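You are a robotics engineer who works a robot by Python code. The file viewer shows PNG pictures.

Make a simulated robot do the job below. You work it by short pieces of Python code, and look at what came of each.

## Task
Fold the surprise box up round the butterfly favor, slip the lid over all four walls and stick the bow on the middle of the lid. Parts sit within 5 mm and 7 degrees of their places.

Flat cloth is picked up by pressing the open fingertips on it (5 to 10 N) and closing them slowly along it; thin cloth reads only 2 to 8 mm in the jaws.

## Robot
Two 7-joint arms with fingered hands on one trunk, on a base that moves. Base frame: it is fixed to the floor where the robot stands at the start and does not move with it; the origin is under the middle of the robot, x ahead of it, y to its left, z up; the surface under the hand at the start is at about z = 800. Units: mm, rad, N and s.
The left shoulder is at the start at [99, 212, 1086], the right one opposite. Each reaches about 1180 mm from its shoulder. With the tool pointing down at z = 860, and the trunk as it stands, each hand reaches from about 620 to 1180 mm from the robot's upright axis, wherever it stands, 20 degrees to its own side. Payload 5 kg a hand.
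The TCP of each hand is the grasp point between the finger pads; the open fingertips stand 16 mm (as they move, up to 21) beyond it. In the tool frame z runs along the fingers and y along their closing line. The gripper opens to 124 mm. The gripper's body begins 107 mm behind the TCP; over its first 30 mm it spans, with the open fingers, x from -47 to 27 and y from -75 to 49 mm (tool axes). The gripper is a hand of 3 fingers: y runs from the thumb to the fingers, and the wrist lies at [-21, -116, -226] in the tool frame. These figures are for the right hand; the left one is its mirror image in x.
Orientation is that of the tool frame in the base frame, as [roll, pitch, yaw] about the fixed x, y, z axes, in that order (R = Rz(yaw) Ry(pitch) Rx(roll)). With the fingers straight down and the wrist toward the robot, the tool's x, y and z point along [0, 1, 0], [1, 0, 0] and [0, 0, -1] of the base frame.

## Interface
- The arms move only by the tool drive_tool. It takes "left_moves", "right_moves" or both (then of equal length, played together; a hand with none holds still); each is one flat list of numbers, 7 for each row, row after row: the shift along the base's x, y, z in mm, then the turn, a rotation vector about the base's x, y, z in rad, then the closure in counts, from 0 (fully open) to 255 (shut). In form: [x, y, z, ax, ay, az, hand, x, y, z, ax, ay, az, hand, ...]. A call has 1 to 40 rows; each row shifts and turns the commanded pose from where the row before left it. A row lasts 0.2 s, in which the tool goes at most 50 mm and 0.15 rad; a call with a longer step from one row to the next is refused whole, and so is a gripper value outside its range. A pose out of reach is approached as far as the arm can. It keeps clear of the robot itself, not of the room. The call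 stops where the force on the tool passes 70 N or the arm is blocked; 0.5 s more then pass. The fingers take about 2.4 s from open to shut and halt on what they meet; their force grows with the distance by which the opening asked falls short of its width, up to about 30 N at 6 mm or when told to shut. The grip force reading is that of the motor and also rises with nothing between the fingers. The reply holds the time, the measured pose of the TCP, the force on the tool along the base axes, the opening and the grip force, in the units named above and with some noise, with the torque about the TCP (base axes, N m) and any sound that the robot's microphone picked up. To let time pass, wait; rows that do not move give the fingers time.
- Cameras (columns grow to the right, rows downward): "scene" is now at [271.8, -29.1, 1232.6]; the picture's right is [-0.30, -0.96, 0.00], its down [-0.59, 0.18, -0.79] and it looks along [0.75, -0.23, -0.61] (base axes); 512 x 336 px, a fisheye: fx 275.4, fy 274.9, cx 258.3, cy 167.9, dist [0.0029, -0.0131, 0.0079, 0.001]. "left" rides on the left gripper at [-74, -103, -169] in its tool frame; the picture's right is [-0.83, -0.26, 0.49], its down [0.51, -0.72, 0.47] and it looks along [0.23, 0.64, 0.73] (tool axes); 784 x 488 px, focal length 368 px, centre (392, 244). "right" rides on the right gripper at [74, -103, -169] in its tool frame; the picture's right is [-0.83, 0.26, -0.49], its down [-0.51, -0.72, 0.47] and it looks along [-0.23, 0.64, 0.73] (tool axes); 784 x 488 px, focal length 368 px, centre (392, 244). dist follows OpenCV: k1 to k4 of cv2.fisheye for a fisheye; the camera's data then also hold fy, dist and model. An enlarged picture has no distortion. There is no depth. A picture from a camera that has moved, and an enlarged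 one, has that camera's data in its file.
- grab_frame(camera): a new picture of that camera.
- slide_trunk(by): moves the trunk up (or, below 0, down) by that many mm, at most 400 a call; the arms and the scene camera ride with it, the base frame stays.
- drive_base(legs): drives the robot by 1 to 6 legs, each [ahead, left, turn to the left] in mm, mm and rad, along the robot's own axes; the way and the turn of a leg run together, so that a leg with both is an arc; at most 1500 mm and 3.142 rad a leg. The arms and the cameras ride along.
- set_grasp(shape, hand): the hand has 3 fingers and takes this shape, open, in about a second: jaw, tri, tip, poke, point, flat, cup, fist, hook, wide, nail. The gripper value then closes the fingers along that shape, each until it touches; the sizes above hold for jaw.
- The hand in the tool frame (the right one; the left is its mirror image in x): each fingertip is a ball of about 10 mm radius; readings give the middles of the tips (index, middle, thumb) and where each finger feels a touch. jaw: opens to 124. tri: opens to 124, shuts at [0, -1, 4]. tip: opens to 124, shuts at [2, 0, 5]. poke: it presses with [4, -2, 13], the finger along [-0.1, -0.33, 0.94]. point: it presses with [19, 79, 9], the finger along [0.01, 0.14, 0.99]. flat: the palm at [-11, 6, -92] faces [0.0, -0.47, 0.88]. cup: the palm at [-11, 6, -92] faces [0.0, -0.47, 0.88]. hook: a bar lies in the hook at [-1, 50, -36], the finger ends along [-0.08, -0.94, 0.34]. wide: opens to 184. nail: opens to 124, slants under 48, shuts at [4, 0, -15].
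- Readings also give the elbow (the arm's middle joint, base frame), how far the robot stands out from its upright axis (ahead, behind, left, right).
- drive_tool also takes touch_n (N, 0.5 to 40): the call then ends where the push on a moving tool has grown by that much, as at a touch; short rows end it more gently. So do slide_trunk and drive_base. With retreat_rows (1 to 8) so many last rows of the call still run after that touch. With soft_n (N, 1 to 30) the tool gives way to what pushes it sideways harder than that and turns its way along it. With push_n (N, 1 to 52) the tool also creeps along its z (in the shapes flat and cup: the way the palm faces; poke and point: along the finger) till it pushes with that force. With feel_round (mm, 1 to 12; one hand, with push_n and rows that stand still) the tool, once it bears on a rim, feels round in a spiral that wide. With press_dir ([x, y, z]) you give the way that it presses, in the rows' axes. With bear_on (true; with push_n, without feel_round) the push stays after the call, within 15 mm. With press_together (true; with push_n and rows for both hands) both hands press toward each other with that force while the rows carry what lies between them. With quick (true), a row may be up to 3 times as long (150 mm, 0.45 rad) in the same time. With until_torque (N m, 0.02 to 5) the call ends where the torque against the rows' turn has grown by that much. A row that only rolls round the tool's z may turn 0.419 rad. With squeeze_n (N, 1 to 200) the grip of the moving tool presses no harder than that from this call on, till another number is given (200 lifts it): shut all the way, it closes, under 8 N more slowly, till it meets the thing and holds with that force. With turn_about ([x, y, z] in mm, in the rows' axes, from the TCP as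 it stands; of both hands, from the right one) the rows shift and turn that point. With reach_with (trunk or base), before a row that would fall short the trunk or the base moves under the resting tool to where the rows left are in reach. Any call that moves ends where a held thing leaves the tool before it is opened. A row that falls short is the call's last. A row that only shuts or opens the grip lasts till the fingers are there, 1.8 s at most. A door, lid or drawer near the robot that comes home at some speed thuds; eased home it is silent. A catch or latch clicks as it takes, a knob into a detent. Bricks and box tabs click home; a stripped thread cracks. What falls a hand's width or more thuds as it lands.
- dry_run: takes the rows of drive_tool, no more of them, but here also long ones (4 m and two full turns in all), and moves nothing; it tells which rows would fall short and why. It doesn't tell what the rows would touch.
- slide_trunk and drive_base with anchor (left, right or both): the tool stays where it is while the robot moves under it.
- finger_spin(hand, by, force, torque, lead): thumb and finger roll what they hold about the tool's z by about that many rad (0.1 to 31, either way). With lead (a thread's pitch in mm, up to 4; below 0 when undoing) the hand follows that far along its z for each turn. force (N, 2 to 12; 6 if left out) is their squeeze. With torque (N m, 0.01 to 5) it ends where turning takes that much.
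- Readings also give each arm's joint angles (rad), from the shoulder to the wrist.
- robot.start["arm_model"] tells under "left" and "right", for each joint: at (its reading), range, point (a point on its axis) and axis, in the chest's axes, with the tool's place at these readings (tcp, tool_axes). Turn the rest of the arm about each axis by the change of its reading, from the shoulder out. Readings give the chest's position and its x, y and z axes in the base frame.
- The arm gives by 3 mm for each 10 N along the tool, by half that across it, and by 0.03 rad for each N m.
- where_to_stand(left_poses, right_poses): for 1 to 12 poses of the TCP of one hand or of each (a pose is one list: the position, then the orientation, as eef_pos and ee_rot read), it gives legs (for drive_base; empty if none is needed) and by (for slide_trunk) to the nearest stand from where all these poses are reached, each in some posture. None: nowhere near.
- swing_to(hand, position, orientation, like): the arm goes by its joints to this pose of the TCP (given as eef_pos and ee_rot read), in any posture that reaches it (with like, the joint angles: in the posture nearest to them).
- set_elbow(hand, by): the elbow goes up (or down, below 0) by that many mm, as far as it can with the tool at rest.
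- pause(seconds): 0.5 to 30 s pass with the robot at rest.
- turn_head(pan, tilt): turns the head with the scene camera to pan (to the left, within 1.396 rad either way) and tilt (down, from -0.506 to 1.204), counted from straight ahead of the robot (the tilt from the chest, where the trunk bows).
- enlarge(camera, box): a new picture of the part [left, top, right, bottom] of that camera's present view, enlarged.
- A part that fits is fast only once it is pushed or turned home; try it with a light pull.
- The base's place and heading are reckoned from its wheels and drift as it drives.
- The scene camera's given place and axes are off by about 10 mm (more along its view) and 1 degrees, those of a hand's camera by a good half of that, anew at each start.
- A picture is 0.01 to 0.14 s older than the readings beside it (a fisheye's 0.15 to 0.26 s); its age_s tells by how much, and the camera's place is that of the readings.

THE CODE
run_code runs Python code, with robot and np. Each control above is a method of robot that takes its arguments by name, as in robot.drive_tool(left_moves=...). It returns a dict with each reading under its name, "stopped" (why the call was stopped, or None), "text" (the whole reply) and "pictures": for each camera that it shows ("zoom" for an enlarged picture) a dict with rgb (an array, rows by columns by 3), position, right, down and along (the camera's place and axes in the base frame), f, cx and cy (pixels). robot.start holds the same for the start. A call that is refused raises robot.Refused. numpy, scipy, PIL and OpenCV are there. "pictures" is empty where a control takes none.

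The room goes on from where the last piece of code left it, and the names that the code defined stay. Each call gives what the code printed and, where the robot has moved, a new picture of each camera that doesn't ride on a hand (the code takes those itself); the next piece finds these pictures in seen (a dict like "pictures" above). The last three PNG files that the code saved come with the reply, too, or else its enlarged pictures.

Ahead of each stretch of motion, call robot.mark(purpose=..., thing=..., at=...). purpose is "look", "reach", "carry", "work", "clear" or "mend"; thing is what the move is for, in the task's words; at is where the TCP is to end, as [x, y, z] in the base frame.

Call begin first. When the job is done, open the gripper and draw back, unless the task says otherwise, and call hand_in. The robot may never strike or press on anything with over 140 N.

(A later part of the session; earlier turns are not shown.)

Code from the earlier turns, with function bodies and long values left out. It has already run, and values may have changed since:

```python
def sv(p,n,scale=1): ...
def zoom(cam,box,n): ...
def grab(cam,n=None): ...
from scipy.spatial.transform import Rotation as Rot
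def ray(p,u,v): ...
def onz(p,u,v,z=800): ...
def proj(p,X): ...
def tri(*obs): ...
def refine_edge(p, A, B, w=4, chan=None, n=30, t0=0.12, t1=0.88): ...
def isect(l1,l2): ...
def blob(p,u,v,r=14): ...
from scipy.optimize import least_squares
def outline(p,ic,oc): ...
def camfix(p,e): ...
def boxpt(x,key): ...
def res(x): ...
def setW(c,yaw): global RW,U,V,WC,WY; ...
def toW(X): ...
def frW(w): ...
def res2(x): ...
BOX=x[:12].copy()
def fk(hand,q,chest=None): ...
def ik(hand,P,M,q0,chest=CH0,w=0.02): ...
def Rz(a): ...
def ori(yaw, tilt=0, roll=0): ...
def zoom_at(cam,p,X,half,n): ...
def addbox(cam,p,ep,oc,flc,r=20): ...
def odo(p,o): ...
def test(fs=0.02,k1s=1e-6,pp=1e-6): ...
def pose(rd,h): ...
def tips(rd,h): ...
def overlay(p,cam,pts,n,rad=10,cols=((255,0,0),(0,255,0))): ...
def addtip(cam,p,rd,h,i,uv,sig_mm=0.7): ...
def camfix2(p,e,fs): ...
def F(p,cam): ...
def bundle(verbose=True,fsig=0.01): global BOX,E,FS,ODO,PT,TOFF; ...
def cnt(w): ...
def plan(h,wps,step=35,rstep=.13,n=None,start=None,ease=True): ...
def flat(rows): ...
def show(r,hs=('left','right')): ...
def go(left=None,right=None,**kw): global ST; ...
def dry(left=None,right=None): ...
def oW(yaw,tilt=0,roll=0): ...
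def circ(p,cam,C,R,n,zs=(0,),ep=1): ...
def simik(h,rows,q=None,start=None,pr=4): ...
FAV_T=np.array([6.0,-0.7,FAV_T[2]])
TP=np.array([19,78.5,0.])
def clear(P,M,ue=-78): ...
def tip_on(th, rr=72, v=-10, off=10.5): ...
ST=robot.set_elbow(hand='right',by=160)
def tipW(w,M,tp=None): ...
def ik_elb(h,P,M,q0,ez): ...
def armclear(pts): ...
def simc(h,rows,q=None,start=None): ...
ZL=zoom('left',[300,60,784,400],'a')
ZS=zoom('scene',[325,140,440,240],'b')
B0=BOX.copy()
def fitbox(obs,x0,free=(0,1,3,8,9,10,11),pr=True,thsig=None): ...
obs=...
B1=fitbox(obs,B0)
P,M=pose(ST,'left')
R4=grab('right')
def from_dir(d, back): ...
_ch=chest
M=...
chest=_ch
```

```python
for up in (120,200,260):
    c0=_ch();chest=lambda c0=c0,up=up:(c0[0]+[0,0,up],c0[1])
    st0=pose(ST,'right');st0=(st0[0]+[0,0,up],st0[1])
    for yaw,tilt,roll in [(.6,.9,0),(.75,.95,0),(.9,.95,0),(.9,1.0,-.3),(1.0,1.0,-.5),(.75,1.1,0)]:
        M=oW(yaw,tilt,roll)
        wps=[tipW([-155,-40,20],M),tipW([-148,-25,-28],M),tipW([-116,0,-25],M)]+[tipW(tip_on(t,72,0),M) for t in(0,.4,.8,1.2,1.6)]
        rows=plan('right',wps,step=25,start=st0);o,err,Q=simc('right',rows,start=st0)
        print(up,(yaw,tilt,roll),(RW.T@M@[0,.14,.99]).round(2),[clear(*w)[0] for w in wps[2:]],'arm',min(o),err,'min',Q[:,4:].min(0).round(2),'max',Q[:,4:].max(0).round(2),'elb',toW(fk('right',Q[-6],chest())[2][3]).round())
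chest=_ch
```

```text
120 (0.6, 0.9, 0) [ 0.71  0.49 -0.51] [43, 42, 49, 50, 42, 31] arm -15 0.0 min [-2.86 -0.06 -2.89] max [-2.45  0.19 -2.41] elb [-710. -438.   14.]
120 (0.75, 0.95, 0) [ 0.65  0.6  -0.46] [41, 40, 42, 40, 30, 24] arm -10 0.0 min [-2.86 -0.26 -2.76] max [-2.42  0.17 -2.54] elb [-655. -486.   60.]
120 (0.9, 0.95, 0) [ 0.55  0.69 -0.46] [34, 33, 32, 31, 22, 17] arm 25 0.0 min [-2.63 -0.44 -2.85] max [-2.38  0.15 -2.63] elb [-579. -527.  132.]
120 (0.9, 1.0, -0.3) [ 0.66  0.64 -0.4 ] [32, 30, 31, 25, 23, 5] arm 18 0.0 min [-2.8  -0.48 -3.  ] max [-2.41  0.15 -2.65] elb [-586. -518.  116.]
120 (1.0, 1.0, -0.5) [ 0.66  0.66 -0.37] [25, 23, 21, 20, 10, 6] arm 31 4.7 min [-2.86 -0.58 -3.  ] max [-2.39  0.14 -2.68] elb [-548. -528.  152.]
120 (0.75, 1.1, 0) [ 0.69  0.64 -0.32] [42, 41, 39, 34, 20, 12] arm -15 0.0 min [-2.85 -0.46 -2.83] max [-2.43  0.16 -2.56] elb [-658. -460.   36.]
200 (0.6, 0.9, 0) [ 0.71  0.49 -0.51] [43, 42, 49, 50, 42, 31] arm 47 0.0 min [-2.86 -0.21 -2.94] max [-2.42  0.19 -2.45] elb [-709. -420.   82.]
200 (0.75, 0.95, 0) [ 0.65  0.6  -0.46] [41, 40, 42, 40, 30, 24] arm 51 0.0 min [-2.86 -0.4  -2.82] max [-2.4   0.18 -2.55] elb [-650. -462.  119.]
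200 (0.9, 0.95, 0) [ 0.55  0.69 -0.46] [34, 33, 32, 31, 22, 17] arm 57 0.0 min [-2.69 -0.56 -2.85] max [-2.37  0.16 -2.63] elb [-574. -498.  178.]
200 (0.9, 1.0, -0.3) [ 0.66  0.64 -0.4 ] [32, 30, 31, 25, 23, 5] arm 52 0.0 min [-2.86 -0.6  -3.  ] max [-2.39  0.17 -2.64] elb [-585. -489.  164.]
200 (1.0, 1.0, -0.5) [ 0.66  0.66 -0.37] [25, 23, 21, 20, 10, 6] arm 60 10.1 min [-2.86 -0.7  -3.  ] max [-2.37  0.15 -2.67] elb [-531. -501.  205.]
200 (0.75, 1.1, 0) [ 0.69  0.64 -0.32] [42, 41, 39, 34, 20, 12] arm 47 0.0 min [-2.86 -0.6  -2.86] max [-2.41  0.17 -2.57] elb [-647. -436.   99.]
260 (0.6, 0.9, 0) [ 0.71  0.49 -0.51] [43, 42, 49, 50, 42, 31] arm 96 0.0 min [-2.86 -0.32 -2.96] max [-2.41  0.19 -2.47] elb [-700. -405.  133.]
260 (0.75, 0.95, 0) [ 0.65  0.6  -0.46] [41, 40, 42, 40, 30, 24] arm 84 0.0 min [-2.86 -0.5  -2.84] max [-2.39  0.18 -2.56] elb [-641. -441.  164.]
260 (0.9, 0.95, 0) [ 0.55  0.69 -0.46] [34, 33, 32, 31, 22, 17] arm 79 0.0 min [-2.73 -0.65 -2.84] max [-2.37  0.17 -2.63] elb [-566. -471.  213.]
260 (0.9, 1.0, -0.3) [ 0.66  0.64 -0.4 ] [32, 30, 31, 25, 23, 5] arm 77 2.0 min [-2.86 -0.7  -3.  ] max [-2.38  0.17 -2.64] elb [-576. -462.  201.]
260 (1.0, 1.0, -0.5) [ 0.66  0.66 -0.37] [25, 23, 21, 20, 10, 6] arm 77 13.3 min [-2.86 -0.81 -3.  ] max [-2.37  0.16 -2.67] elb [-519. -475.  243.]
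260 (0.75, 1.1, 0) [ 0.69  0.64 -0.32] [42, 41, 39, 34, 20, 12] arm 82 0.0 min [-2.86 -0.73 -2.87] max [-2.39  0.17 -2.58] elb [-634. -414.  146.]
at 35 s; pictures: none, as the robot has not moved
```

```python
P,M=pose(ST,'left')
robot.mark(purpose='mend',thing='butterfly favor',at=(P+[0,0,14]).tolist())
go(np.array([[0,0,4,0,0,0,255],[0,0,6,0,0,0,255],[0,0,4,0,0,0,255]]))
robot.mark(purpose='mend',thing='surprise box front wall',at=ST['right_eef_pos'])
ST=robot.slide_trunk(by=200,anchor='both');show(ST);print(ST['chest position'],ST['chest axes'],ST['trunk travel left (down, up)'],ST['robot x, y, heading'])
S8=grab('scene');ZS=zoom_at('scene',S8,WC+[0,0,20],52,'a');ZL=zoom('left',[250,140,680,488],'b')
```

```text
t 36.6 stopped None
left W [-6.307  0.801 29.068] rot [-3.142, -0.003, -0.481] F [0.6, -1.0, 0.3] M [-0.03, -0.02, -0.03] w 41.2 g 9.8 elbowW [-276.531  426.846  165.968] q [1.911, 0.415, -1.155, 1.386, 1.691, -1.328, -0.777]
   tips [[-8.1, 28.0, 4.9], [16.3, 30.4, 4.7], [0.5, -34.5, 4.3]] W [[-16.8, -26.4, 24.2], [7.3, -30.9, 24.4], [-2.8, 35.1, 24.8]]
  > left_touch: [[-5.5, 21.0, 5.2], [14.5, 24.2, 6.0], [0.8, -25.2, 6.9]]
  > left joints allow a turn about the tool's z of: [2.269, -3.665]
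  > stops so far: 1
t 40.3 stopped None
left W [-5.814  1.44  29.468] rot [3.139, -0.001, -0.481] F [-0.5, 0.1, 0.3] M [0.0, 0.02, -0.03] w 40.8 g 10.0 elbowW [-327.449  383.425  292.168] q [1.539, 0.321, -1.265, 1.096, 1.688, -1.152, -1.063]
   tips [[-9.0, 27.5, 5.3], [15.4, 31.4, 5.7], [0.5, -34.5, 4.3]] W [[-17.1, -25.2, 24.2], [6.8, -31.2, 23.9], [-2.3, 35.8, 25.1]]
right W [-135.465  -87.023   -5.432] rot [2.561, 0.0, 2.024] F [-0.1, 0.0, 0.4] M [0.0, 0.01, -0.03] w 0.0 g 0.0 elbowW [-562.12  -553.148  289.668] q [1.178, 1.038, -1.36, 1.834, -2.604, -0.012, -2.634]
   tips [[19.7, 78.3, -0.5], [-13.9, -8.9, -70.6], [23.0, 36.4, -32.8]] W [[-107.1, -25.1, 37.9], [-155.6, -130.8, 48.7], [-144.5, -62.5, 42.0]]
  > left_touch: [[-5.8, 20.8, 5.9], [14.2, 24.6, 6.2], [1.2, -26.1, 5.7]]
  > stops so far: 1
[32.6, 132.2, 1290.2] [[0.8465, -0.3585, -0.3937], [0.39, 0.9208, 0.0], [0.3625, -0.1536, 0.9192]] [-473.0, 90.0] [-5.9, 148.6, -0.403]
at 40 s; pictures: scene, scene.png, a.png, b.png
```

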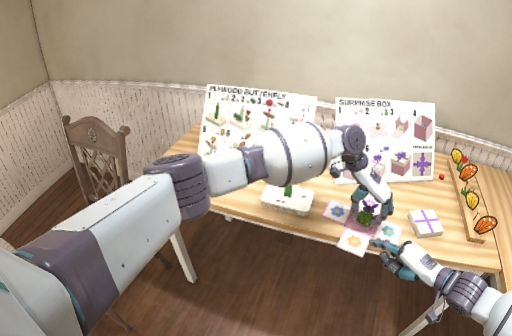

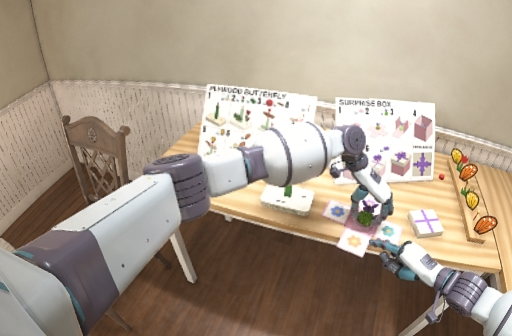

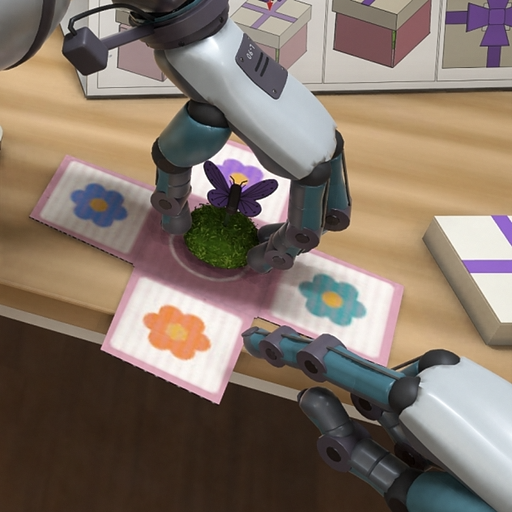

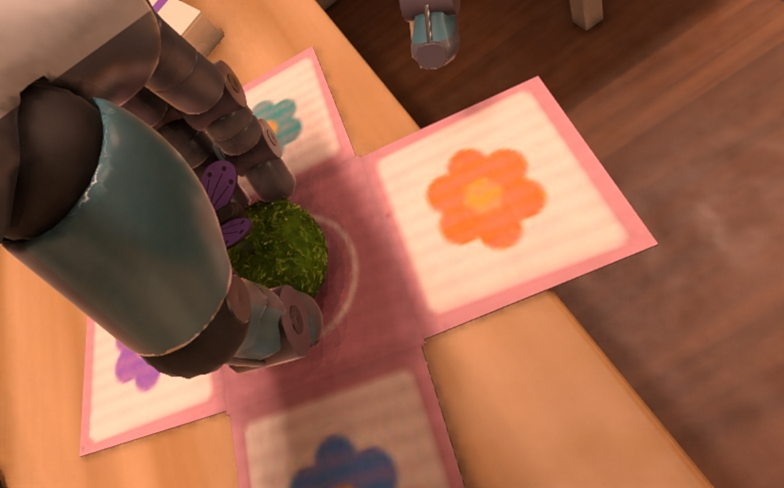

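```python
obs=[('left',ZL,('oa',2),(658,243)),('left',ZL,('ob',2),(538,76)),('left',ZL,('oa',3),(314,47)),('left',ZL,('ob',0),(80,456)),('left',ZL,('fl',2),blob(ZL,483,194,28))]
obs2=[('scene',ZS,('oa',2),(101,349)),('scene',ZS,('ob',2),(219,404)),('scene',ZS,('oa',1),(67,155)),('scene',ZS,('ob',1),(30,216)),('scene',ZS,('ob',3),(404,285)),('scene',ZS,('fl',1),blob(ZS,99,205,18)),('scene',ZS,('fl',2),blob(ZS,177,332,18)),('scene',ZS,('fl',3),blob(ZS,333,300,18))]
Ba=fitbox(obs,B1,free=(0,1,3));Bb=fitbox(obs2,B1,free=(0,1,3));B1=fitbox(obs+obs2,B1,free=(0,1,3))
P,M=pose(ST,'left')
T3=np.array([[-5.8,20.8],[14.2,24.6],[1.2,-26.1]]);cc=np.linalg.solve(2*(T3[1:]-T3[0]),(T3[1:]**2).sum(1)-(T3[0]**2).sum());print(cc,np.linalg.norm(T3[0]-cc))
circ(ZL,'left',P+M@FAV_T,26,'a',(0,12));circ(ZS,'scene',P+M@FAV_T,26,'b',(0,12));print(toW(P+M@FAV_T))
```

```text
centre W [-2.006  5.762  0.   ] yaw -9.4 walls B L F R [-0.485 -0.149 -0.156 -0.78 ] res 2.7
centre W [-1.54   6.162  0.   ] yaw -9.6 walls B L F R [-0.485 -0.149 -0.156 -0.78 ] res 0.9
centre W [-1.736  6.018  0.   ] yaw -9.6 walls B L F R [-0.485 -0.149 -0.156 -0.78 ] res 3.6
[ 8.704 -1.008] 26.190603622849697
[ 0.237  1.575 12.592]
at 40 s; pictures: a.png, b.png
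```

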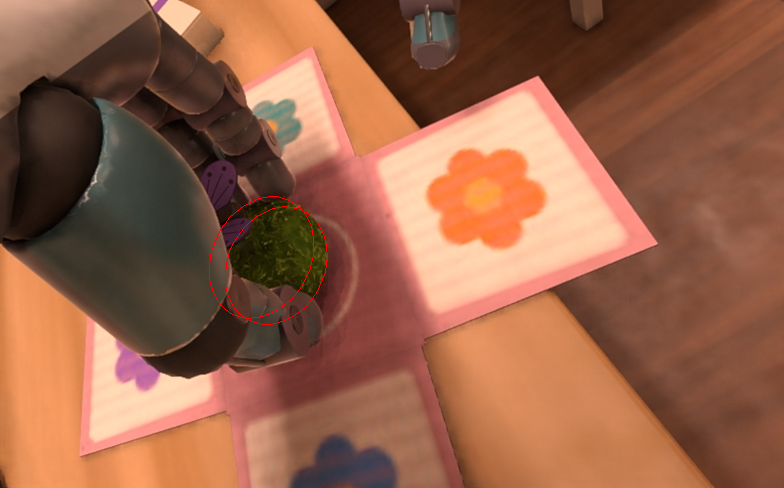

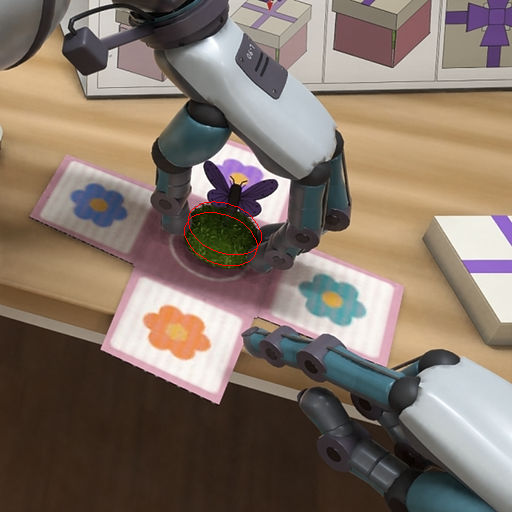

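```python
FAV_T=np.array([5.8,-1.3,16.5])
Cb=frW([-1.9,5.9,0]);yb=np.radians(-9.5)
Mp=oW(-np.pi/2-np.radians(5)+yb);Pp=Cb-Mp@FAV_T
robot.mark(purpose='mend',thing='butterfly favor',at=Pp.tolist())
go(plan('left',[(Pp+[0,0,4],Mp)],step=4,rstep=.05))
P,M=pose(ST,'left');e=Cb-(P+M@FAV_T);print(RW.T@e)
rows=np.array([[e[0]/3,e[1]/3,-1.5,0,0,0,255]]*2+[[0,0,-1.5,0,0,0,255]]*3)
go(rows,touch_n=4)
go(np.array([[0,0,0,0,0,0,255]]*8),push_n=12,bear_on=True)
ZS=zoom_at('scene',S8,WC+[0,0,20],30,'a');ZL=zoom('left',[290,200,550,420],'b')
```

```text
t 41.6 stopped None
left W [-7.56   5.37  20.668] rot [-3.14, -0.001, -0.646] F [-0.1, -0.8, -1.0] M [0.04, -0.03, -0.01] w 40.8 g 10.4 elbowW [-322.027  362.609  295.568] q [1.543, 0.278, -1.253, 1.002, 1.733, -1.26, -1.262]
   tips [[-9.0, 27.5, 5.3], [15.4, 31.4, 5.7], [0.5, -34.5, 4.3]] W [[-23.1, -19.0, 15.3], [-0.4, -28.9, 14.9], [1.5, 38.7, 16.4]]
  > left_touch: [[-6.0, 21.5, 5.8], [13.7, 24.3, 5.7], [0.8, -26.6, 5.5]]
  > left joints allow a turn about the tool's z of: [0.873, -4.189]
  > stops so far: 1
[-0.303  0.691 -4.176]
t 43.1 stopped stopped in row 5 (left hand): the force on the tool changed by as much as was asked; the commanded pose now lies on the row's line, as far along as the tool got
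left W [-8.645  5.893 15.968] rot [-3.137, -0.001, -0.641] F [-0.2, -0.2, 1.2] M [-0.01, -0.03, 0.04] w 41.9 g 9.9 elbowW [-322.058  363.463  293.968] q [1.538, 0.278, -1.253, 1.0, 1.728, -1.257, -1.264]
   tips [[-9.0, 27.5, 5.3], [15.4, 31.4, 5.7], [-1.5, -33.1, 4.5]] W [[-24.1, -18.6, 10.5], [-1.4, -28.3, 10.1], [-2.0, 38.4, 11.6]]
  > left_touch: [[-6.0, 21.6, 6.1], [14.1, 23.9, 6.3], [0.6, -26.1, 5.9]]
  > left joints allow a turn about the tool's z of: [0.873, -4.189]
  > stops so far: 1
  > stopped in row 5 (left hand): the force on the tool changed by as much as was asked; the commanded pose now lies on the row's line, as far along as the tool got
t 44.9 stopped None
left W [-8.014  4.64  14.668] rot [-3.136, -0.005, -0.642] F [0.1, 1.2, 11.5] M [0.09, -0.12, 0.01] w 42.9 g 9.8 elbowW [-321.881  358.879  292.968] q [1.536, 0.274, -1.251, 0.995, 1.724, -1.255, -1.267]
   tips [[-9.1, 26.5, 4.4], [14.5, 31.5, 4.0], [-1.5, -33.1, 4.5]] W [[-23.3, -18.8, 10.1], [-1.6, -29.4, 10.6], [-1.3, 37.1, 10.3]]
  > left_touch: [[-6.5, 21.1, 4.3], [13.4, 22.7, 5.2], [1.8, -26.0, 4.7]]
  > left joints allow a turn about the tool's z of: [0.873, -4.189]
  > stops so far: 1
at 45 s; pictures: scene, a.png, b.png
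```

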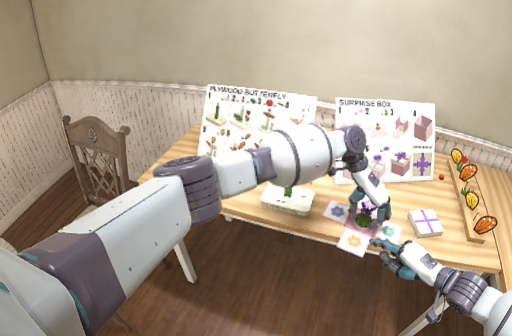

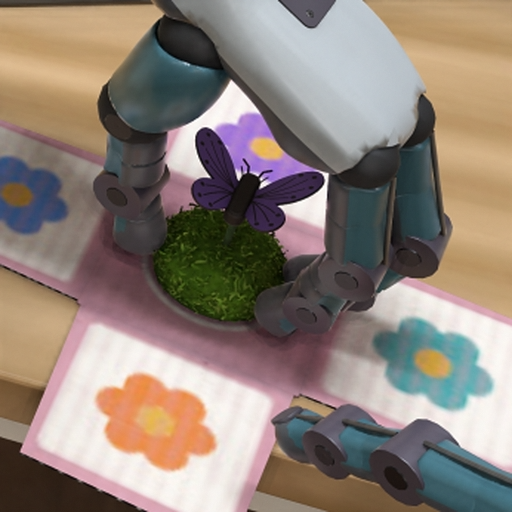

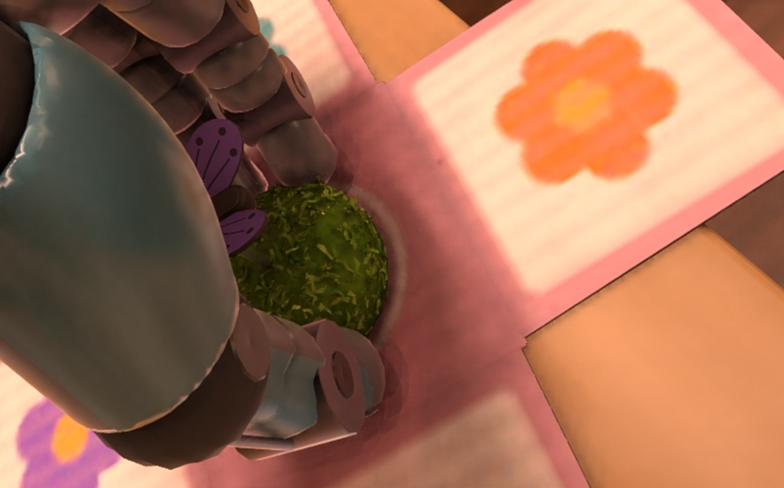

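```python
def frB(w): return Cb+Rz(WY+yb)@np.array(w,float)
def toB(X): return Rz(WY+yb).T@(np.array(X,float)-Cb)
def tipB(w,M,tp=None): return (frB(w)-M@(TP if tp is None else tp),M)
MR=oW(.72,.95)
w1=[tipB([-140,-25,32],oW(.8,.72)),tipB([-156,-14,0],oW(.75,.88)),tipB([-150,-6,-30],MR),tipB([-116,8,-31],MR)]
w2=[tipB([-116+87*(1-np.cos(t)),8,-27+87*np.sin(t)],MR) for t in(0.05,.25,.47,.7)]+[tipB(tip_on(.87,61,8),MR)]
r1=plan('right',w1,step=20,rstep=.1);r2=plan('right',w2,step=12,start=w1[-1])
rows=np.vstack([r1,r2]);o,err,Q=simc('right',rows);print(len(rows),o,err,Q.min(0),Q.max(0),[clear(*w) for w in w1+w2]);dry(right=rows)
```

```text
18 [152, 132, 112, 91, 72, 57, 51, 51, 54, 56, 56, 55, 56, 56, 57, 59, 60, 61] 0.0 [ 0.508  0.644 -1.249  1.58  -2.805 -0.321 -2.91 ] [ 1.07   1.029 -0.754  1.883 -2.628  0.008 -2.658] [(77, 4), (84, 0), (77, 0), (41, 0), (41, 0), (39, 0), (36, 4), (29, 4), (30, 4)]
every row is in reach
right fingertips at the last pose, as now bent (base frame): [[653.0, -155.0, 841.0], [562.0, -221.0, 811.0], [604.0, -168.0, 827.0]]
at 45 s; pictures: scene
```

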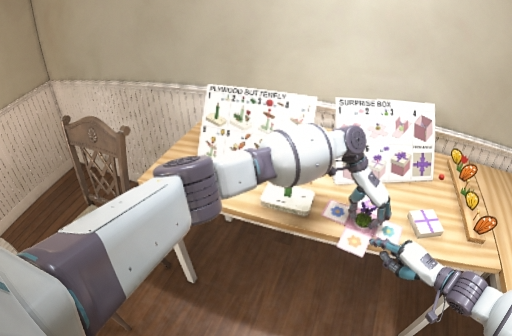

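```python
robot.mark(purpose='mend',thing='surprise box front wall',at=w1[-1][0].tolist())
go(right=r1)
ZL=zoom('left',[300,60,784,400],'c')
assert ST['stopped'] is None
robot.mark(purpose='work',thing='surprise box front wall',at=w2[-1][0].tolist())
go(right=r2)
ZL=zoom('left',[300,60,784,400],'a');ZS=zoom_at('scene',S8,WC+[0,0,20],52,'b');show(ST,['left'])
```

```text
t 47.8 stopped None
right W [-135.461  -10.323  -93.632] rot [2.191, -0.002, 1.902] F [0.0, -0.2, -0.4] M [0.01, 0.0, 0.0] w 0.0 g 0.0 elbowW [-654.367 -423.774   96.668] q [0.597, 0.642, -0.792, 1.578, -2.819, -0.318, -2.866]
   tips [[19.7, 78.3, -0.5], [-13.9, -8.9, -70.6], [23.0, 36.4, -32.8]] W [[-114.7, 34.3, -29.6], [-173.0, -62.3, -59.9], [-154.8, 3.1, -44.9]]
  > left_touch: [[-4.7, 20.9, 3.9], [14.5, 23.1, 3.8], [0.9, -25.6, 5.3]]
  > right joints allow a turn about the tool's z of: [0.873, -0.349]
  > stops so far: 1
t 49.8 stopped None
right W [-109.731  -13.578  -25.932] rot [2.193, -0.001, 1.901] F [0.0, -0.8, -0.4] M [-0.06, 0.02, 0.01] w 119.0 g 0.1 elbowW [-636.529 -443.967  115.268] q [0.654, 0.693, -0.777, 1.688, -2.787, -0.202, -2.826]
   tips [[17.6, 76.1, 0.3], [-13.9, -8.9, -70.6], [23.0, 36.4, -32.8]] W [[-88.0, 29.1, 35.7], [-147.3, -65.5, 8.0], [-129.0, -0.0, 22.8]]
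  > left_touch: [[-4.6, 21.4, 4.7], [14.4, 22.5, 4.9], [1.2, -25.8, 4.7]]
  > right_touch: [[13.9, 86.3, -1.7], -, -]
  > right joints allow a turn about the tool's z of: [1.222, -0.698]
  > stops so far: 1
t 49.8 stopped None
left W [-8.16   4.47  14.468] rot [-3.136, -0.005, -0.642] F [0.4, 1.9, 11.0] M [0.09, -0.07, 0.03] w 42.9 g 10.0 elbowW [-321.089  359.317  289.068] q [1.536, 0.274, -1.251, 0.997, 1.723, -1.255, -1.265]
   tips [[-9.1, 26.5, 4.4], [14.5, 31.5, 4.0], [0.0, -34.3, 3.9]] W [[-23.4, -19.0, 9.9], [-1.8, -29.6, 10.4], [0.3, 37.7, 10.8]]
  > left_touch: [[-4.6, 21.4, 4.7], [14.4, 22.5, 4.9], [1.2, -25.8, 4.7]]
  > right_touch: [[13.9, 86.3, -1.7], -, -]
  > right joints allow a turn about the tool's z of: [1.222, -0.698]
  > stops so far: 1
at 50 s; pictures: scene, c.png, a.png, b.png
```

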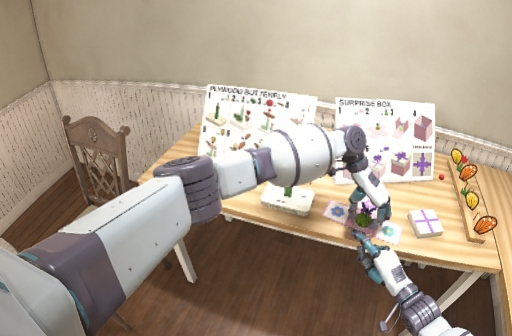

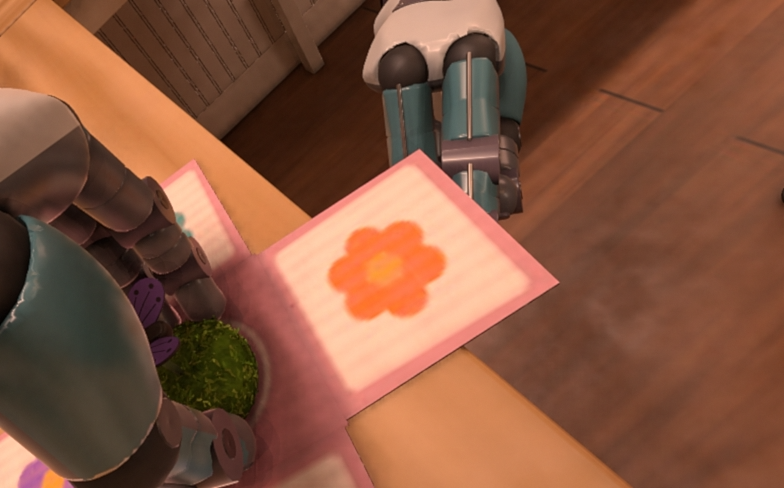

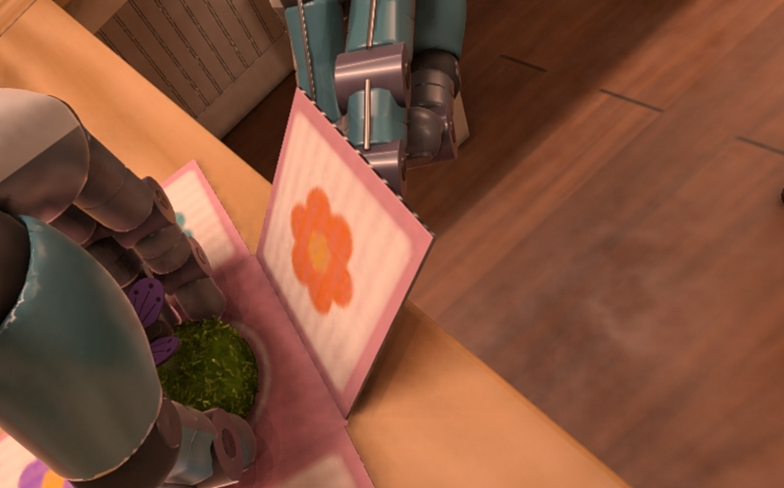

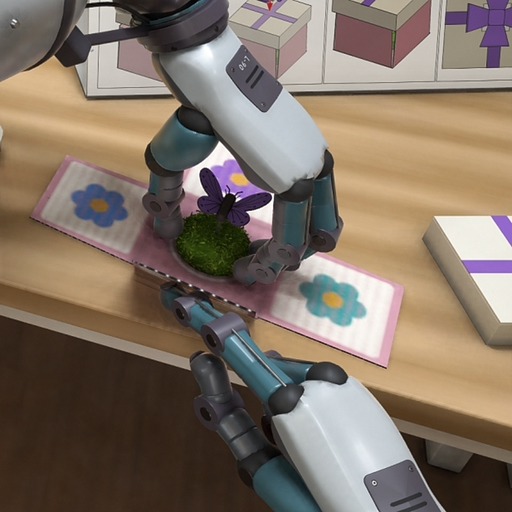

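```python
M2=oW(.72,.78)
w3=[tipB(tip_on(1.15,62,8),oW(.72,.9)),tipB(tip_on(1.4,63,8),oW(.72,.83)),tipB(tip_on(1.66,64,8),M2)]
r3=plan('right',w3,step=10);o,err,Q=simc('right',r3);print(o,err,[clear(*w) for w in w3]);assert min(o)>20 and err<1
robot.mark(purpose='work',thing='surprise box front wall',at=w3[-1][0].tolist())
go(right=r3)
ZLa=zoom('left',[300,60,784,400],'a');show(ST,['left'])
w4=[tipB(tip_on(1.36,64,8),M2)]
robot.mark(purpose='clear',thing='surprise box front wall',at=w4[-1][0].tolist())
go(right=plan('right',w4,step=8))
ZL=zoom('left',[300,60,784,400],'b');ZS=zoom_at('scene',S8,WC+[0,0,20],52,'c')
```

```text
[63, 66, 71, 78, 86, 95, 99] 0.0 [(28, 5), (28, 5), (29, 8)]
t 51.8 stopped None
right W [-77.385 -30.111  10.868] rot [2.359, 0.001, 1.896] F [-1.0, 0.2, -0.3] M [-0.02, -0.03, 0.05] w 119.0 g 0.1 elbowW [-587.139 -474.631  162.668] q [0.836, 0.785, -0.89, 1.749, -2.719, 0.024, -2.738]
   tips [[19.4, 77.5, -0.8], [-13.9, -8.9, -70.6], [23.0, 36.4, -32.8]] W [[-49.3, 20.4, 66.1], [-110.4, -77.5, 54.7], [-90.6, -11.0, 59.8]]
  > left_touch: [[-4.3, 21.5, 4.1], [13.8, 24.5, 3.6], [1.6, -25.9, 4.0]]
  > right_touch: [[13.2, 87.6, 7.2], -, -]
  > right joints allow a turn about the tool's z of: [0.873, -1.222]
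  > stops so far: 1
t 51.8 stopped None
left W [-8.253  4.432 14.268] rot [-3.136, -0.005, -0.642] F [0.0, -0.3, 11.0] M [0.05, -0.06, 0.05] w 43.0 g 10.1 elbowW [-321.089  359.317  289.068] q [1.534, 0.274, -1.25, 0.997, 1.723, -1.255, -1.265]
   tips [[-9.1, 26.5, 4.4], [14.5, 31.5, 4.0], [0.0, -34.3, 3.9]] W [[-23.5, -19.0, 9.7], [-1.9, -29.6, 10.2], [0.2, 37.7, 10.6]]
  > left_touch: [[-4.3, 21.5, 4.1], [13.8, 24.5, 3.6], [1.6, -25.9, 4.0]]
  > right_touch: [[13.2, 87.6, 7.2], -, -]
  > right joints allow a turn about the tool's z of: [0.873, -1.222]
  > stops so far: 1
t 53.0 stopped None
right W [-93.639 -27.241   2.668] rot [2.359, 0.001, 1.895] F [-1.5, 0.3, -0.5] M [-0.02, -0.01, 0.02] w 0.0 g 0.1 elbowW [-602.77  -475.076  154.968] q [0.78, 0.78, -0.852, 1.778, -2.738, 0.037, -2.754]
   tips [[18.4, 77.0, 0.8], [-13.9, -8.9, -70.6], [23.0, 36.4, -32.8]] W [[-64.3, 23.0, 56.4], [-126.7, -74.6, 46.5], [-106.8, -8.1, 51.6]]
  > left_touch: [[-5.5, 20.2, 5.3], [14.2, 24.4, 5.5], [1.5, -26.3, 4.1]]
  > right joints allow a turn about the tool's z of: [0.873, -1.047]
  > stops so far: 1
at 53 s; pictures: scene, a.png, b.png, c.png
```

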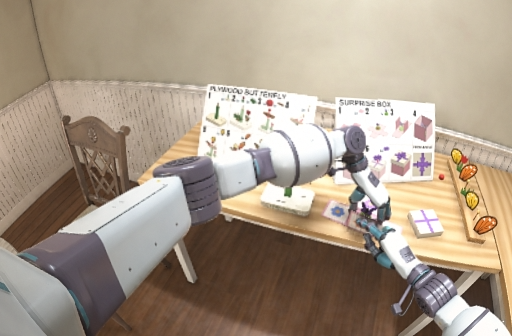

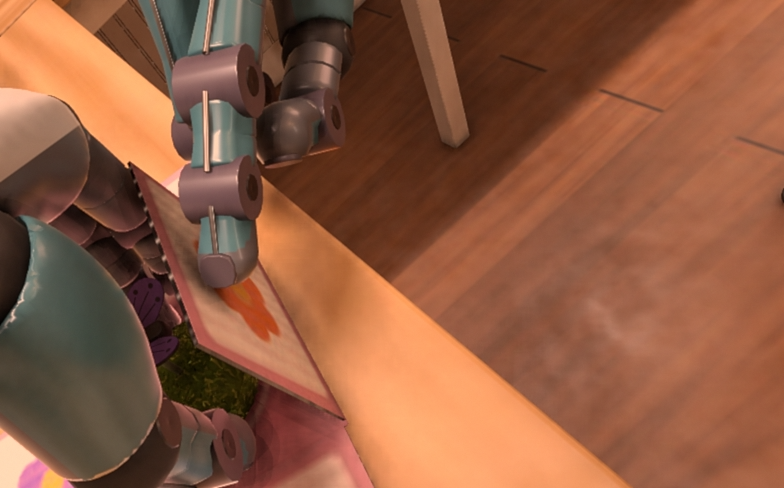

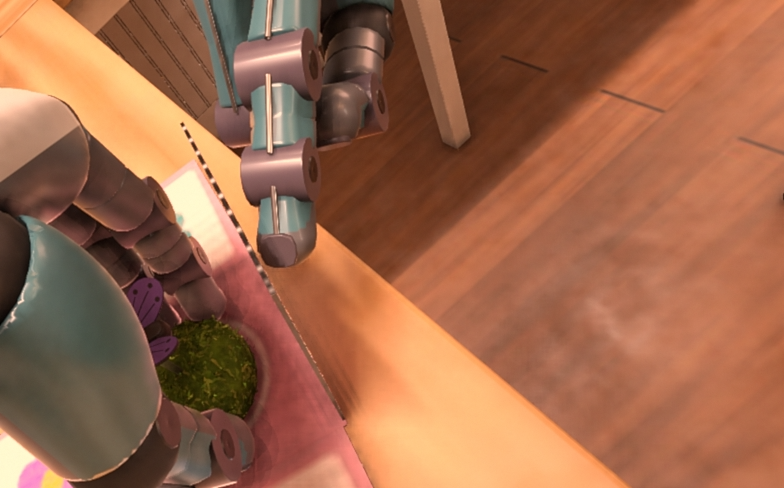

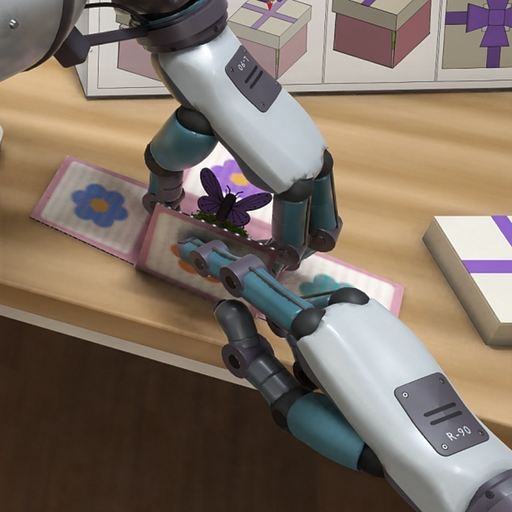

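```python
B1=B1.copy();B1[:2]=Cb[:2];B1[3]=WY+yb;B1[8:12]=0
xa=B1.copy();xa[10]=1.5
fitbox([('left',ZLa,('oa',2),(198,345)),('left',ZLa,('ob',2),(130,163))],xa,free=(10,),thsig=100)
fitbox([('left',ZL,('oa',2),(268,287)),('left',ZL,('ob',2),(182,123))],xa,free=(10,),thsig=100)
fitbox([('scene',ZS,('oa',2),(154,206))],xa,free=(10,),thsig=100)
print(toB(tips(ST,'right')[0]))
Zq=zoom('left',[400,150,540,290],'a')
```

```text
centre W [-1.9  5.9  0. ] yaw -9.5 walls B L F R [ 0.     0.    92.047  0.   ] res 14.6
centre W [-1.9  5.9  0. ] yaw -9.5 walls B L F R [ 0.     0.    78.802  0.   ] res 12.4
centre W [-1.9  5.9  0. ] yaw -9.5 walls B L F R [ 0.     0.    76.036  0.   ] res 0.4
[-64.344   6.546  56.377]
at 53 s; pictures: a.png
```

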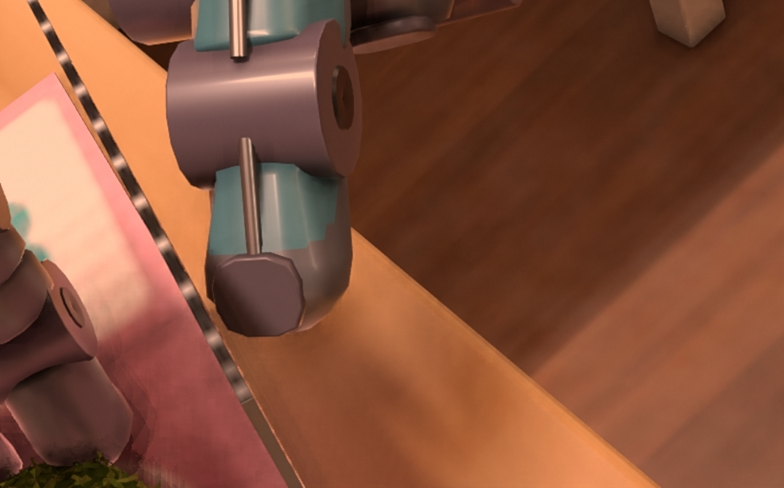

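```python
w4=[tipB(tip_on(1.2,64,8),M2),tipB(tip_on(1.0,66,8),oW(.72,.84))]
robot.mark(purpose='clear',thing='surprise box front wall',at=w4[-1][0].tolist())
go(right=plan('right',w4,step=8))
ZL=zoom('left',[300,60,784,400],'b');ZS=zoom_at('scene',S8,WC+[0,0,20],52,'c')
```

```text
t 54.5 stopped None
right W [-114.116  -21.255   -7.932] rot [2.31, 0.002, 1.892] F [-0.1, 0.4, 0.0] M [-0.01, 0.0, 0.02] w 0.0 g 0.0 elbowW [-630.315 -464.344  133.968] q [0.689, 0.75, -0.791, 1.784, -2.775, -0.023, -2.784]
   tips [[18.4, 77.0, 0.8], [-13.9, -8.9, -70.6], [23.0, 36.4, -32.8]] W [[-86.7, 27.1, 48.4], [-148.9, -69.9, 33.1], [-129.1, -3.6, 41.0]]
  > left_touch: [[-6.8, 20.4, 5.6], [13.9, 24.2, 4.8], [2.0, -26.2, 5.8]]
  > right joints allow a turn about the tool's z of: [1.047, -0.873]
  > stops so far: 1
at 54 s; pictures: scene, b.png, c.png
```

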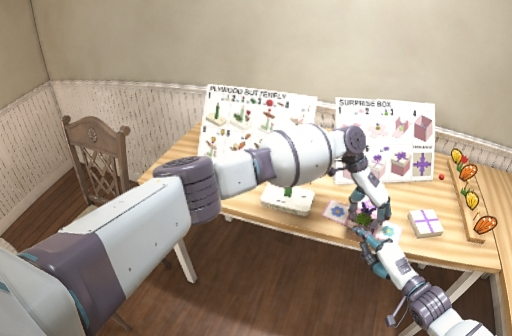

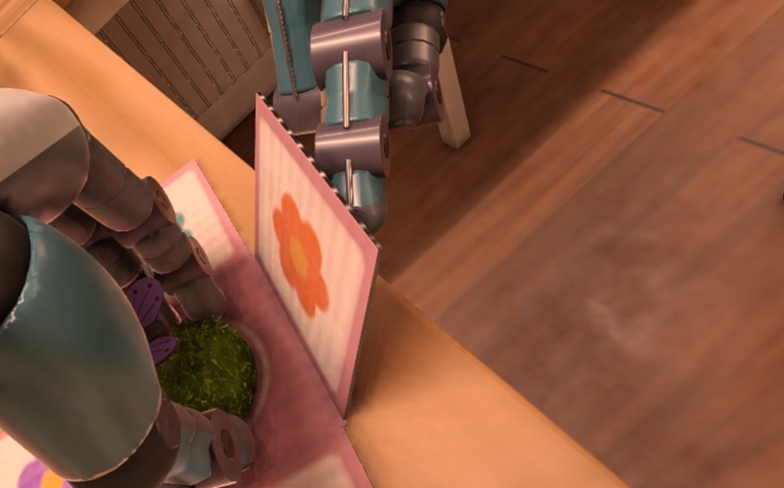

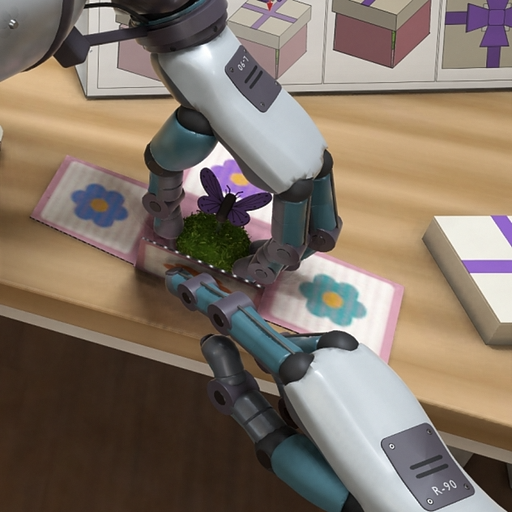

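```python
w4=[tipB(tip_on(.8,64,8),oW(.72,.9)),tipB([-104,8,16],MR)]
r4=plan('right',w4,step=9);o,err,Q=simc('right',r4);print(o,err);assert min(o)>20 and err<1
robot.mark(purpose='clear',thing='surprise box front wall',at=w4[-1][0].tolist())
go(right=r4)
ZL=zoom('left',[300,60,784,400],'b');ZS=zoom_at('scene',S8,WC+[0,0,20],52,'c')
```

```text
[69, 64, 61, 59, 57, 57] 0.0
t 56.0 stopped None
right W [-124.223  -11.816  -47.132] rot [2.188, 0.0, 1.9] F [0.5, 0.9, -0.1] M [0.05, 0.03, 0.05] w 0.0 g 0.0 elbowW [-650.191 -436.658  103.568] q [0.611, 0.672, -0.763, 1.667, -2.815, -0.239, -2.838]
   tips [[18.4, 77.0, 0.8], [-13.9, -8.9, -70.6], [23.0, 36.4, -32.8]] W [[-102.5, 31.9, 15.2], [-162.0, -63.8, -13.5], [-143.7, 1.7, 1.5]]
  > left_touch: [[-4.7, 20.8, 5.3], [14.4, 24.2, 5.1], [1.8, -25.5, 3.5]]
  > right joints allow a turn about the tool's z of: [1.222, -0.524]
  > stops so far: 1
at 56 s; pictures: scene, b.png, c.png
```

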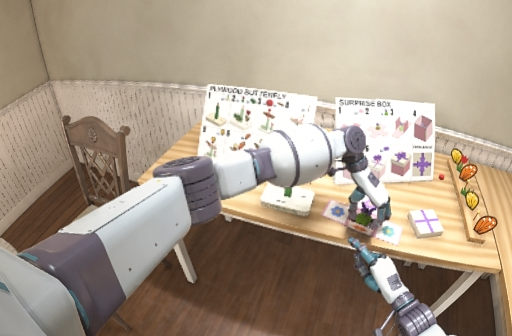

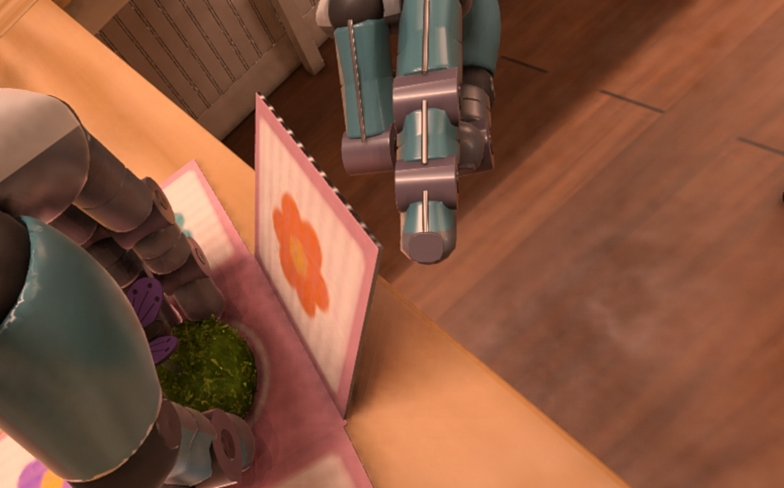

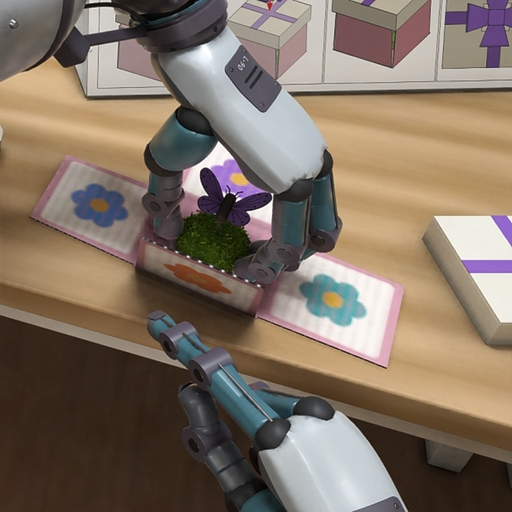

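```python
xa=B1.copy();xa[10]=1.0
fitbox([('left',ZL,('oa',2),(380,247)),('left',ZL,('ob',2),(257,94))],xa,free=(10,5),thsig=100)
xx=fitbox([('left',ZL,('oa',2),(380,247)),('left',ZL,('ob',2),(257,94)),('scene',ZS,('oa',2),(143,228)),('scene',ZS,('ob',2),(267,286))],xa,free=(10,5),thsig=100);print(xx[5])
def turnrows(P,C,ang,n,g=255,shift=(0,0,0),ease=True):
    w=np.ones(n)
    if ease and n>3:w[0]=w[-1]=.5
    t=np.r_[0,np.cumsum(w)/w.sum()]
    pts=[np.r_[C[:2],P[2]]+Rz(ang*s)@np.r_[(P-C)[:2],0]+np.array(shift)*s for s in t]
    return np.array([np.r_[pts[i+1]-pts[i],0,0,ang*(t[i+1]-t[i]),g] for i in range(n)])
P,M=pose(ST,'left')
rows=turnrows(P,Cb,np.radians(177),26)
simik('left',rows);dry(rows)
```

```text
centre W [-1.9  5.9  0. ] yaw -9.5 walls B L F R [ 0.     0.    59.987  0.   ] res 8.0
centre W [-1.9  5.9  0. ] yaw -9.5 walls B L F R [ 0.     0.    60.419  0.   ] res 6.9
88.660936349397
3 [ 1.5    0.376 -1.277  1.216  1.529 -0.996 -0.727] 0.0 0.0 elb [-340.  409.  281.] wr [ -8. 119. 240.]
7 [ 1.47   0.429 -1.3    1.397  1.088 -0.893  0.037] 0.0 0.0 elb [-354.  433.  272.] wr [-61. 102. 240.]
11 [ 1.406  0.396 -1.25   1.489  0.645 -1.085  0.702] 0.0 0.0 elb [-363.  419.  246.] wr [-100.   63.  240.]
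15 [ 1.368  0.305 -1.21   1.476  0.393 -1.389  1.174] 0.0 0.0 elb [-362.  377.  225.] wr [-115.    9.  240.]
19 [ 1.354  0.178 -1.162  1.362  0.268 -1.687  1.541] 0.0 0.0 elb [-356.  318.  215.] wr [-103.  -45.  240.]
23 [ 1.356  0.036 -1.075  1.162  0.207 -1.923  1.867] 0.0 0.0 elb [-353.  251.  217.] wr [-67. -87. 240.]
25 [ 1.362 -0.018 -1.03   1.068  0.195 -1.991  1.989] 0.0 0.0 elb [-351.  226.  221.] wr [-49. -97. 240.]
every row is in reach
left fingertips at the last pose, as now bent (base frame): [[755.0, -194.0, 806.0], [739.0, -177.0, 806.0], [709.0, -237.0, 808.0]]
at 56 s; pictures: scene
```

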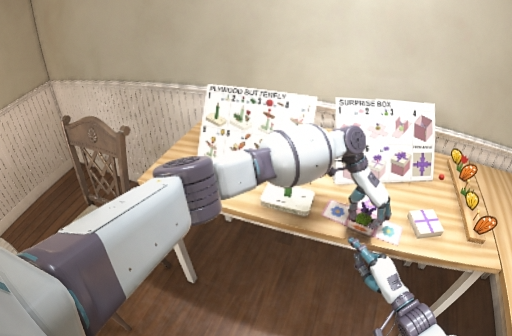

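```python
w=[tipB([-130,0,-2],MR),tipB([-152,-6,-30],MR)]
r4=plan('right',w,step=20);o,err,Q=simc('right',r4);print(o,err);assert min(o)>20 and err<1
robot.mark(purpose='clear',thing='surprise box front wall',at=w[-1][0].tolist())
go(right=r4)
P,M=pose(ST,'left')
robot.mark(purpose='work',thing='surprise box',at=P.tolist())
go(turnrows(P,Cb,np.radians(27),5),push_n=11,bear_on=True)
ZL=zoom('left',[250,100,720,450],'a');ZS=zoom_at('scene',S8,WC+[0,0,20],52,'b')
```

```text
[56, 53, 51, 50, 49] 0.0
t 57.4 stopped None
right W [-176.431  -19.375  -94.232] rot [2.186, 0.001, 1.897] F [0.5, 0.0, 0.0] M [0.0, -0.02, 0.0] w 0.0 g 0.0 elbowW [-694.667 -432.872   92.068] q [0.496, 0.668, -0.738, 1.655, -2.833, -0.323, -2.89]
   tips [[18.4, 77.0, 0.8], [-13.9, -8.9, -70.6], [23.0, 36.4, -32.8]] W [[-154.7, 24.3, -31.8], [-214.4, -71.2, -60.7], [-196.0, -5.9, -45.6]]
  > left_touch: [[-6.0, 22.3, 4.8], [13.8, 23.7, 4.7], [1.1, -27.5, 4.3]]
  > right joints allow a turn about the tool's z of: [0.873, -0.349]
  > stops so far: 1
t 58.9 stopped None
left W [-6.368  2.509 14.168] rot [-3.138, -0.002, -0.178] F [0.2, 1.4, 11.0] M [0.14, -0.04, -0.16] w 41.7 g 10.1 elbowW [-339.586  411.518  277.268] q [1.496, 0.38, -1.269, 1.227, 1.504, -0.991, -0.686]
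   tips [[-8.7, 27.3, 5.1], [14.7, 30.8, 5.8], [2.7, -34.1, 4.1]] W [[-9.0, -26.0, 9.0], [14.6, -24.4, 8.3], [-11.1, 36.4, 10.2]]
  > left_touch: [[-5.3, 21.1, 5.0], [13.6, 24.4, 3.8], [2.4, -28.2, 6.2]]
  > left joints allow a turn about the tool's z of: [1.222, -3.665]
  > stops so far: 1
at 59 s; pictures: scene, a.png, b.png
```

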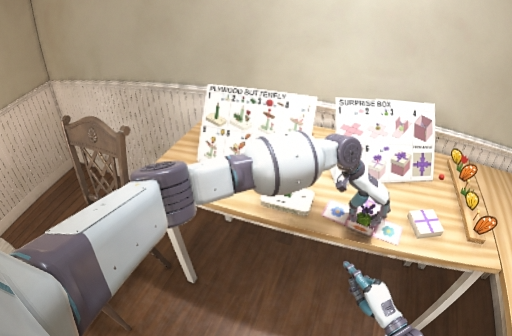

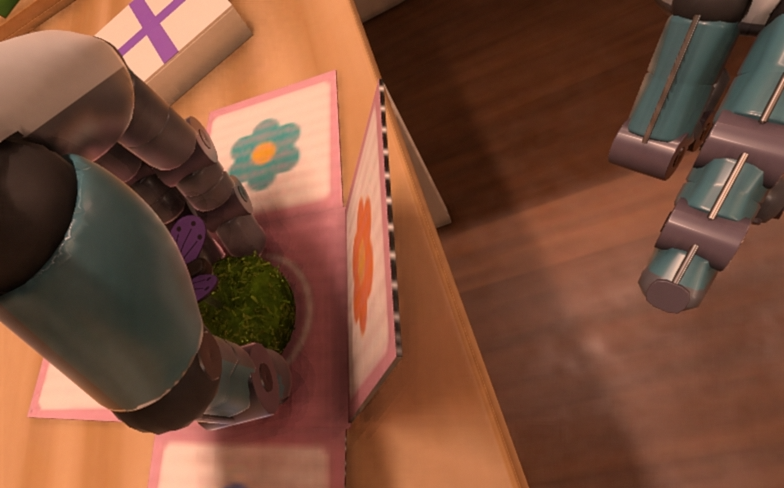

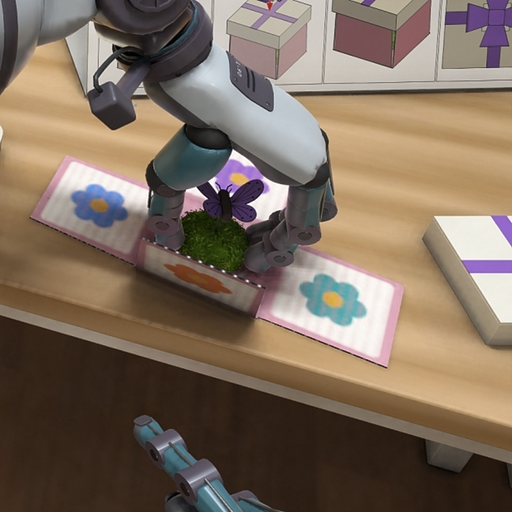

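```python
obs=[('left',ZL,('oa',3),(336,70)),('left',ZL,('ob',0),(27,416)),('left',ZL,('fl',3),blob(ZL,264,153,22)),
('scene',ZS,('oa',1),(67,155)),('scene',ZS,('ob',1),(30,216)),('scene',ZS,('ob',3),(404,285)),('scene',ZS,('oa',3),(387,366)),('scene',ZS,('fl',1),blob(ZS,99,205,18)),('scene',ZS,('fl',3),blob(ZS,333,300,18))]
Bc=fitbox(obs,B1,free=(0,1,3))
FAV_T=np.array([6.8,-1.3,16.0])
Mp=oW(-np.pi/2-np.radians(5)+yb);Pp=Cb-Mp@FAV_T
P,M=pose(ST,'left')
robot.mark(purpose='mend',thing='butterfly favor',at=Pp.tolist())
rows=plan('left',[(P+[0,0,6],M),(Pp+[0,0,4],Mp)],step=5,rstep=.11)
go(rows)
P,M=pose(ST,'left');e=Cb-(P+M@FAV_T);print(RW.T@e)
ZL=zoom('left',[290,200,550,420],'a');circ(ZL,'left',P+M@FAV_T,26,'a',(0,12))
ZS=zoom_at('scene',S8,WC+[0,0,20],30,'b')
```

```text
centre W [-2.089  5.948  0.   ] yaw -9.9 walls B L F R [0. 0. 0. 0.] res 2.1
t 60.7 stopped None
left W [-9.668  6.009 16.968] rot [3.134, 0.001, -0.643] F [-0.3, 0.5, 1.7] M [-0.02, 0.0, -0.01] w 41.8 g 9.8 elbowW [-325.904  360.994  283.268] q [1.518, 0.274, -1.211, 1.0, 1.702, -1.274, -1.267]
   tips [[-8.3, 28.0, 5.0], [16.2, 30.5, 5.0], [-1.4, -34.7, 4.2]] W [[-24.6, -19.1, 12.2], [-1.5, -27.6, 12.2], [-2.5, 40.0, 12.5]]
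  > left_touch: [[-5.1, 21.6, 5.3], [13.7, 23.2, 4.9], [0.8, -25.9, 5.0]]
  > left joints allow a turn about the tool's z of: [0.873, -4.189]
  > stops so far: 1
[ 0.903  0.416 -0.952]
at 61 s; pictures: scene, a.png, b.png
```

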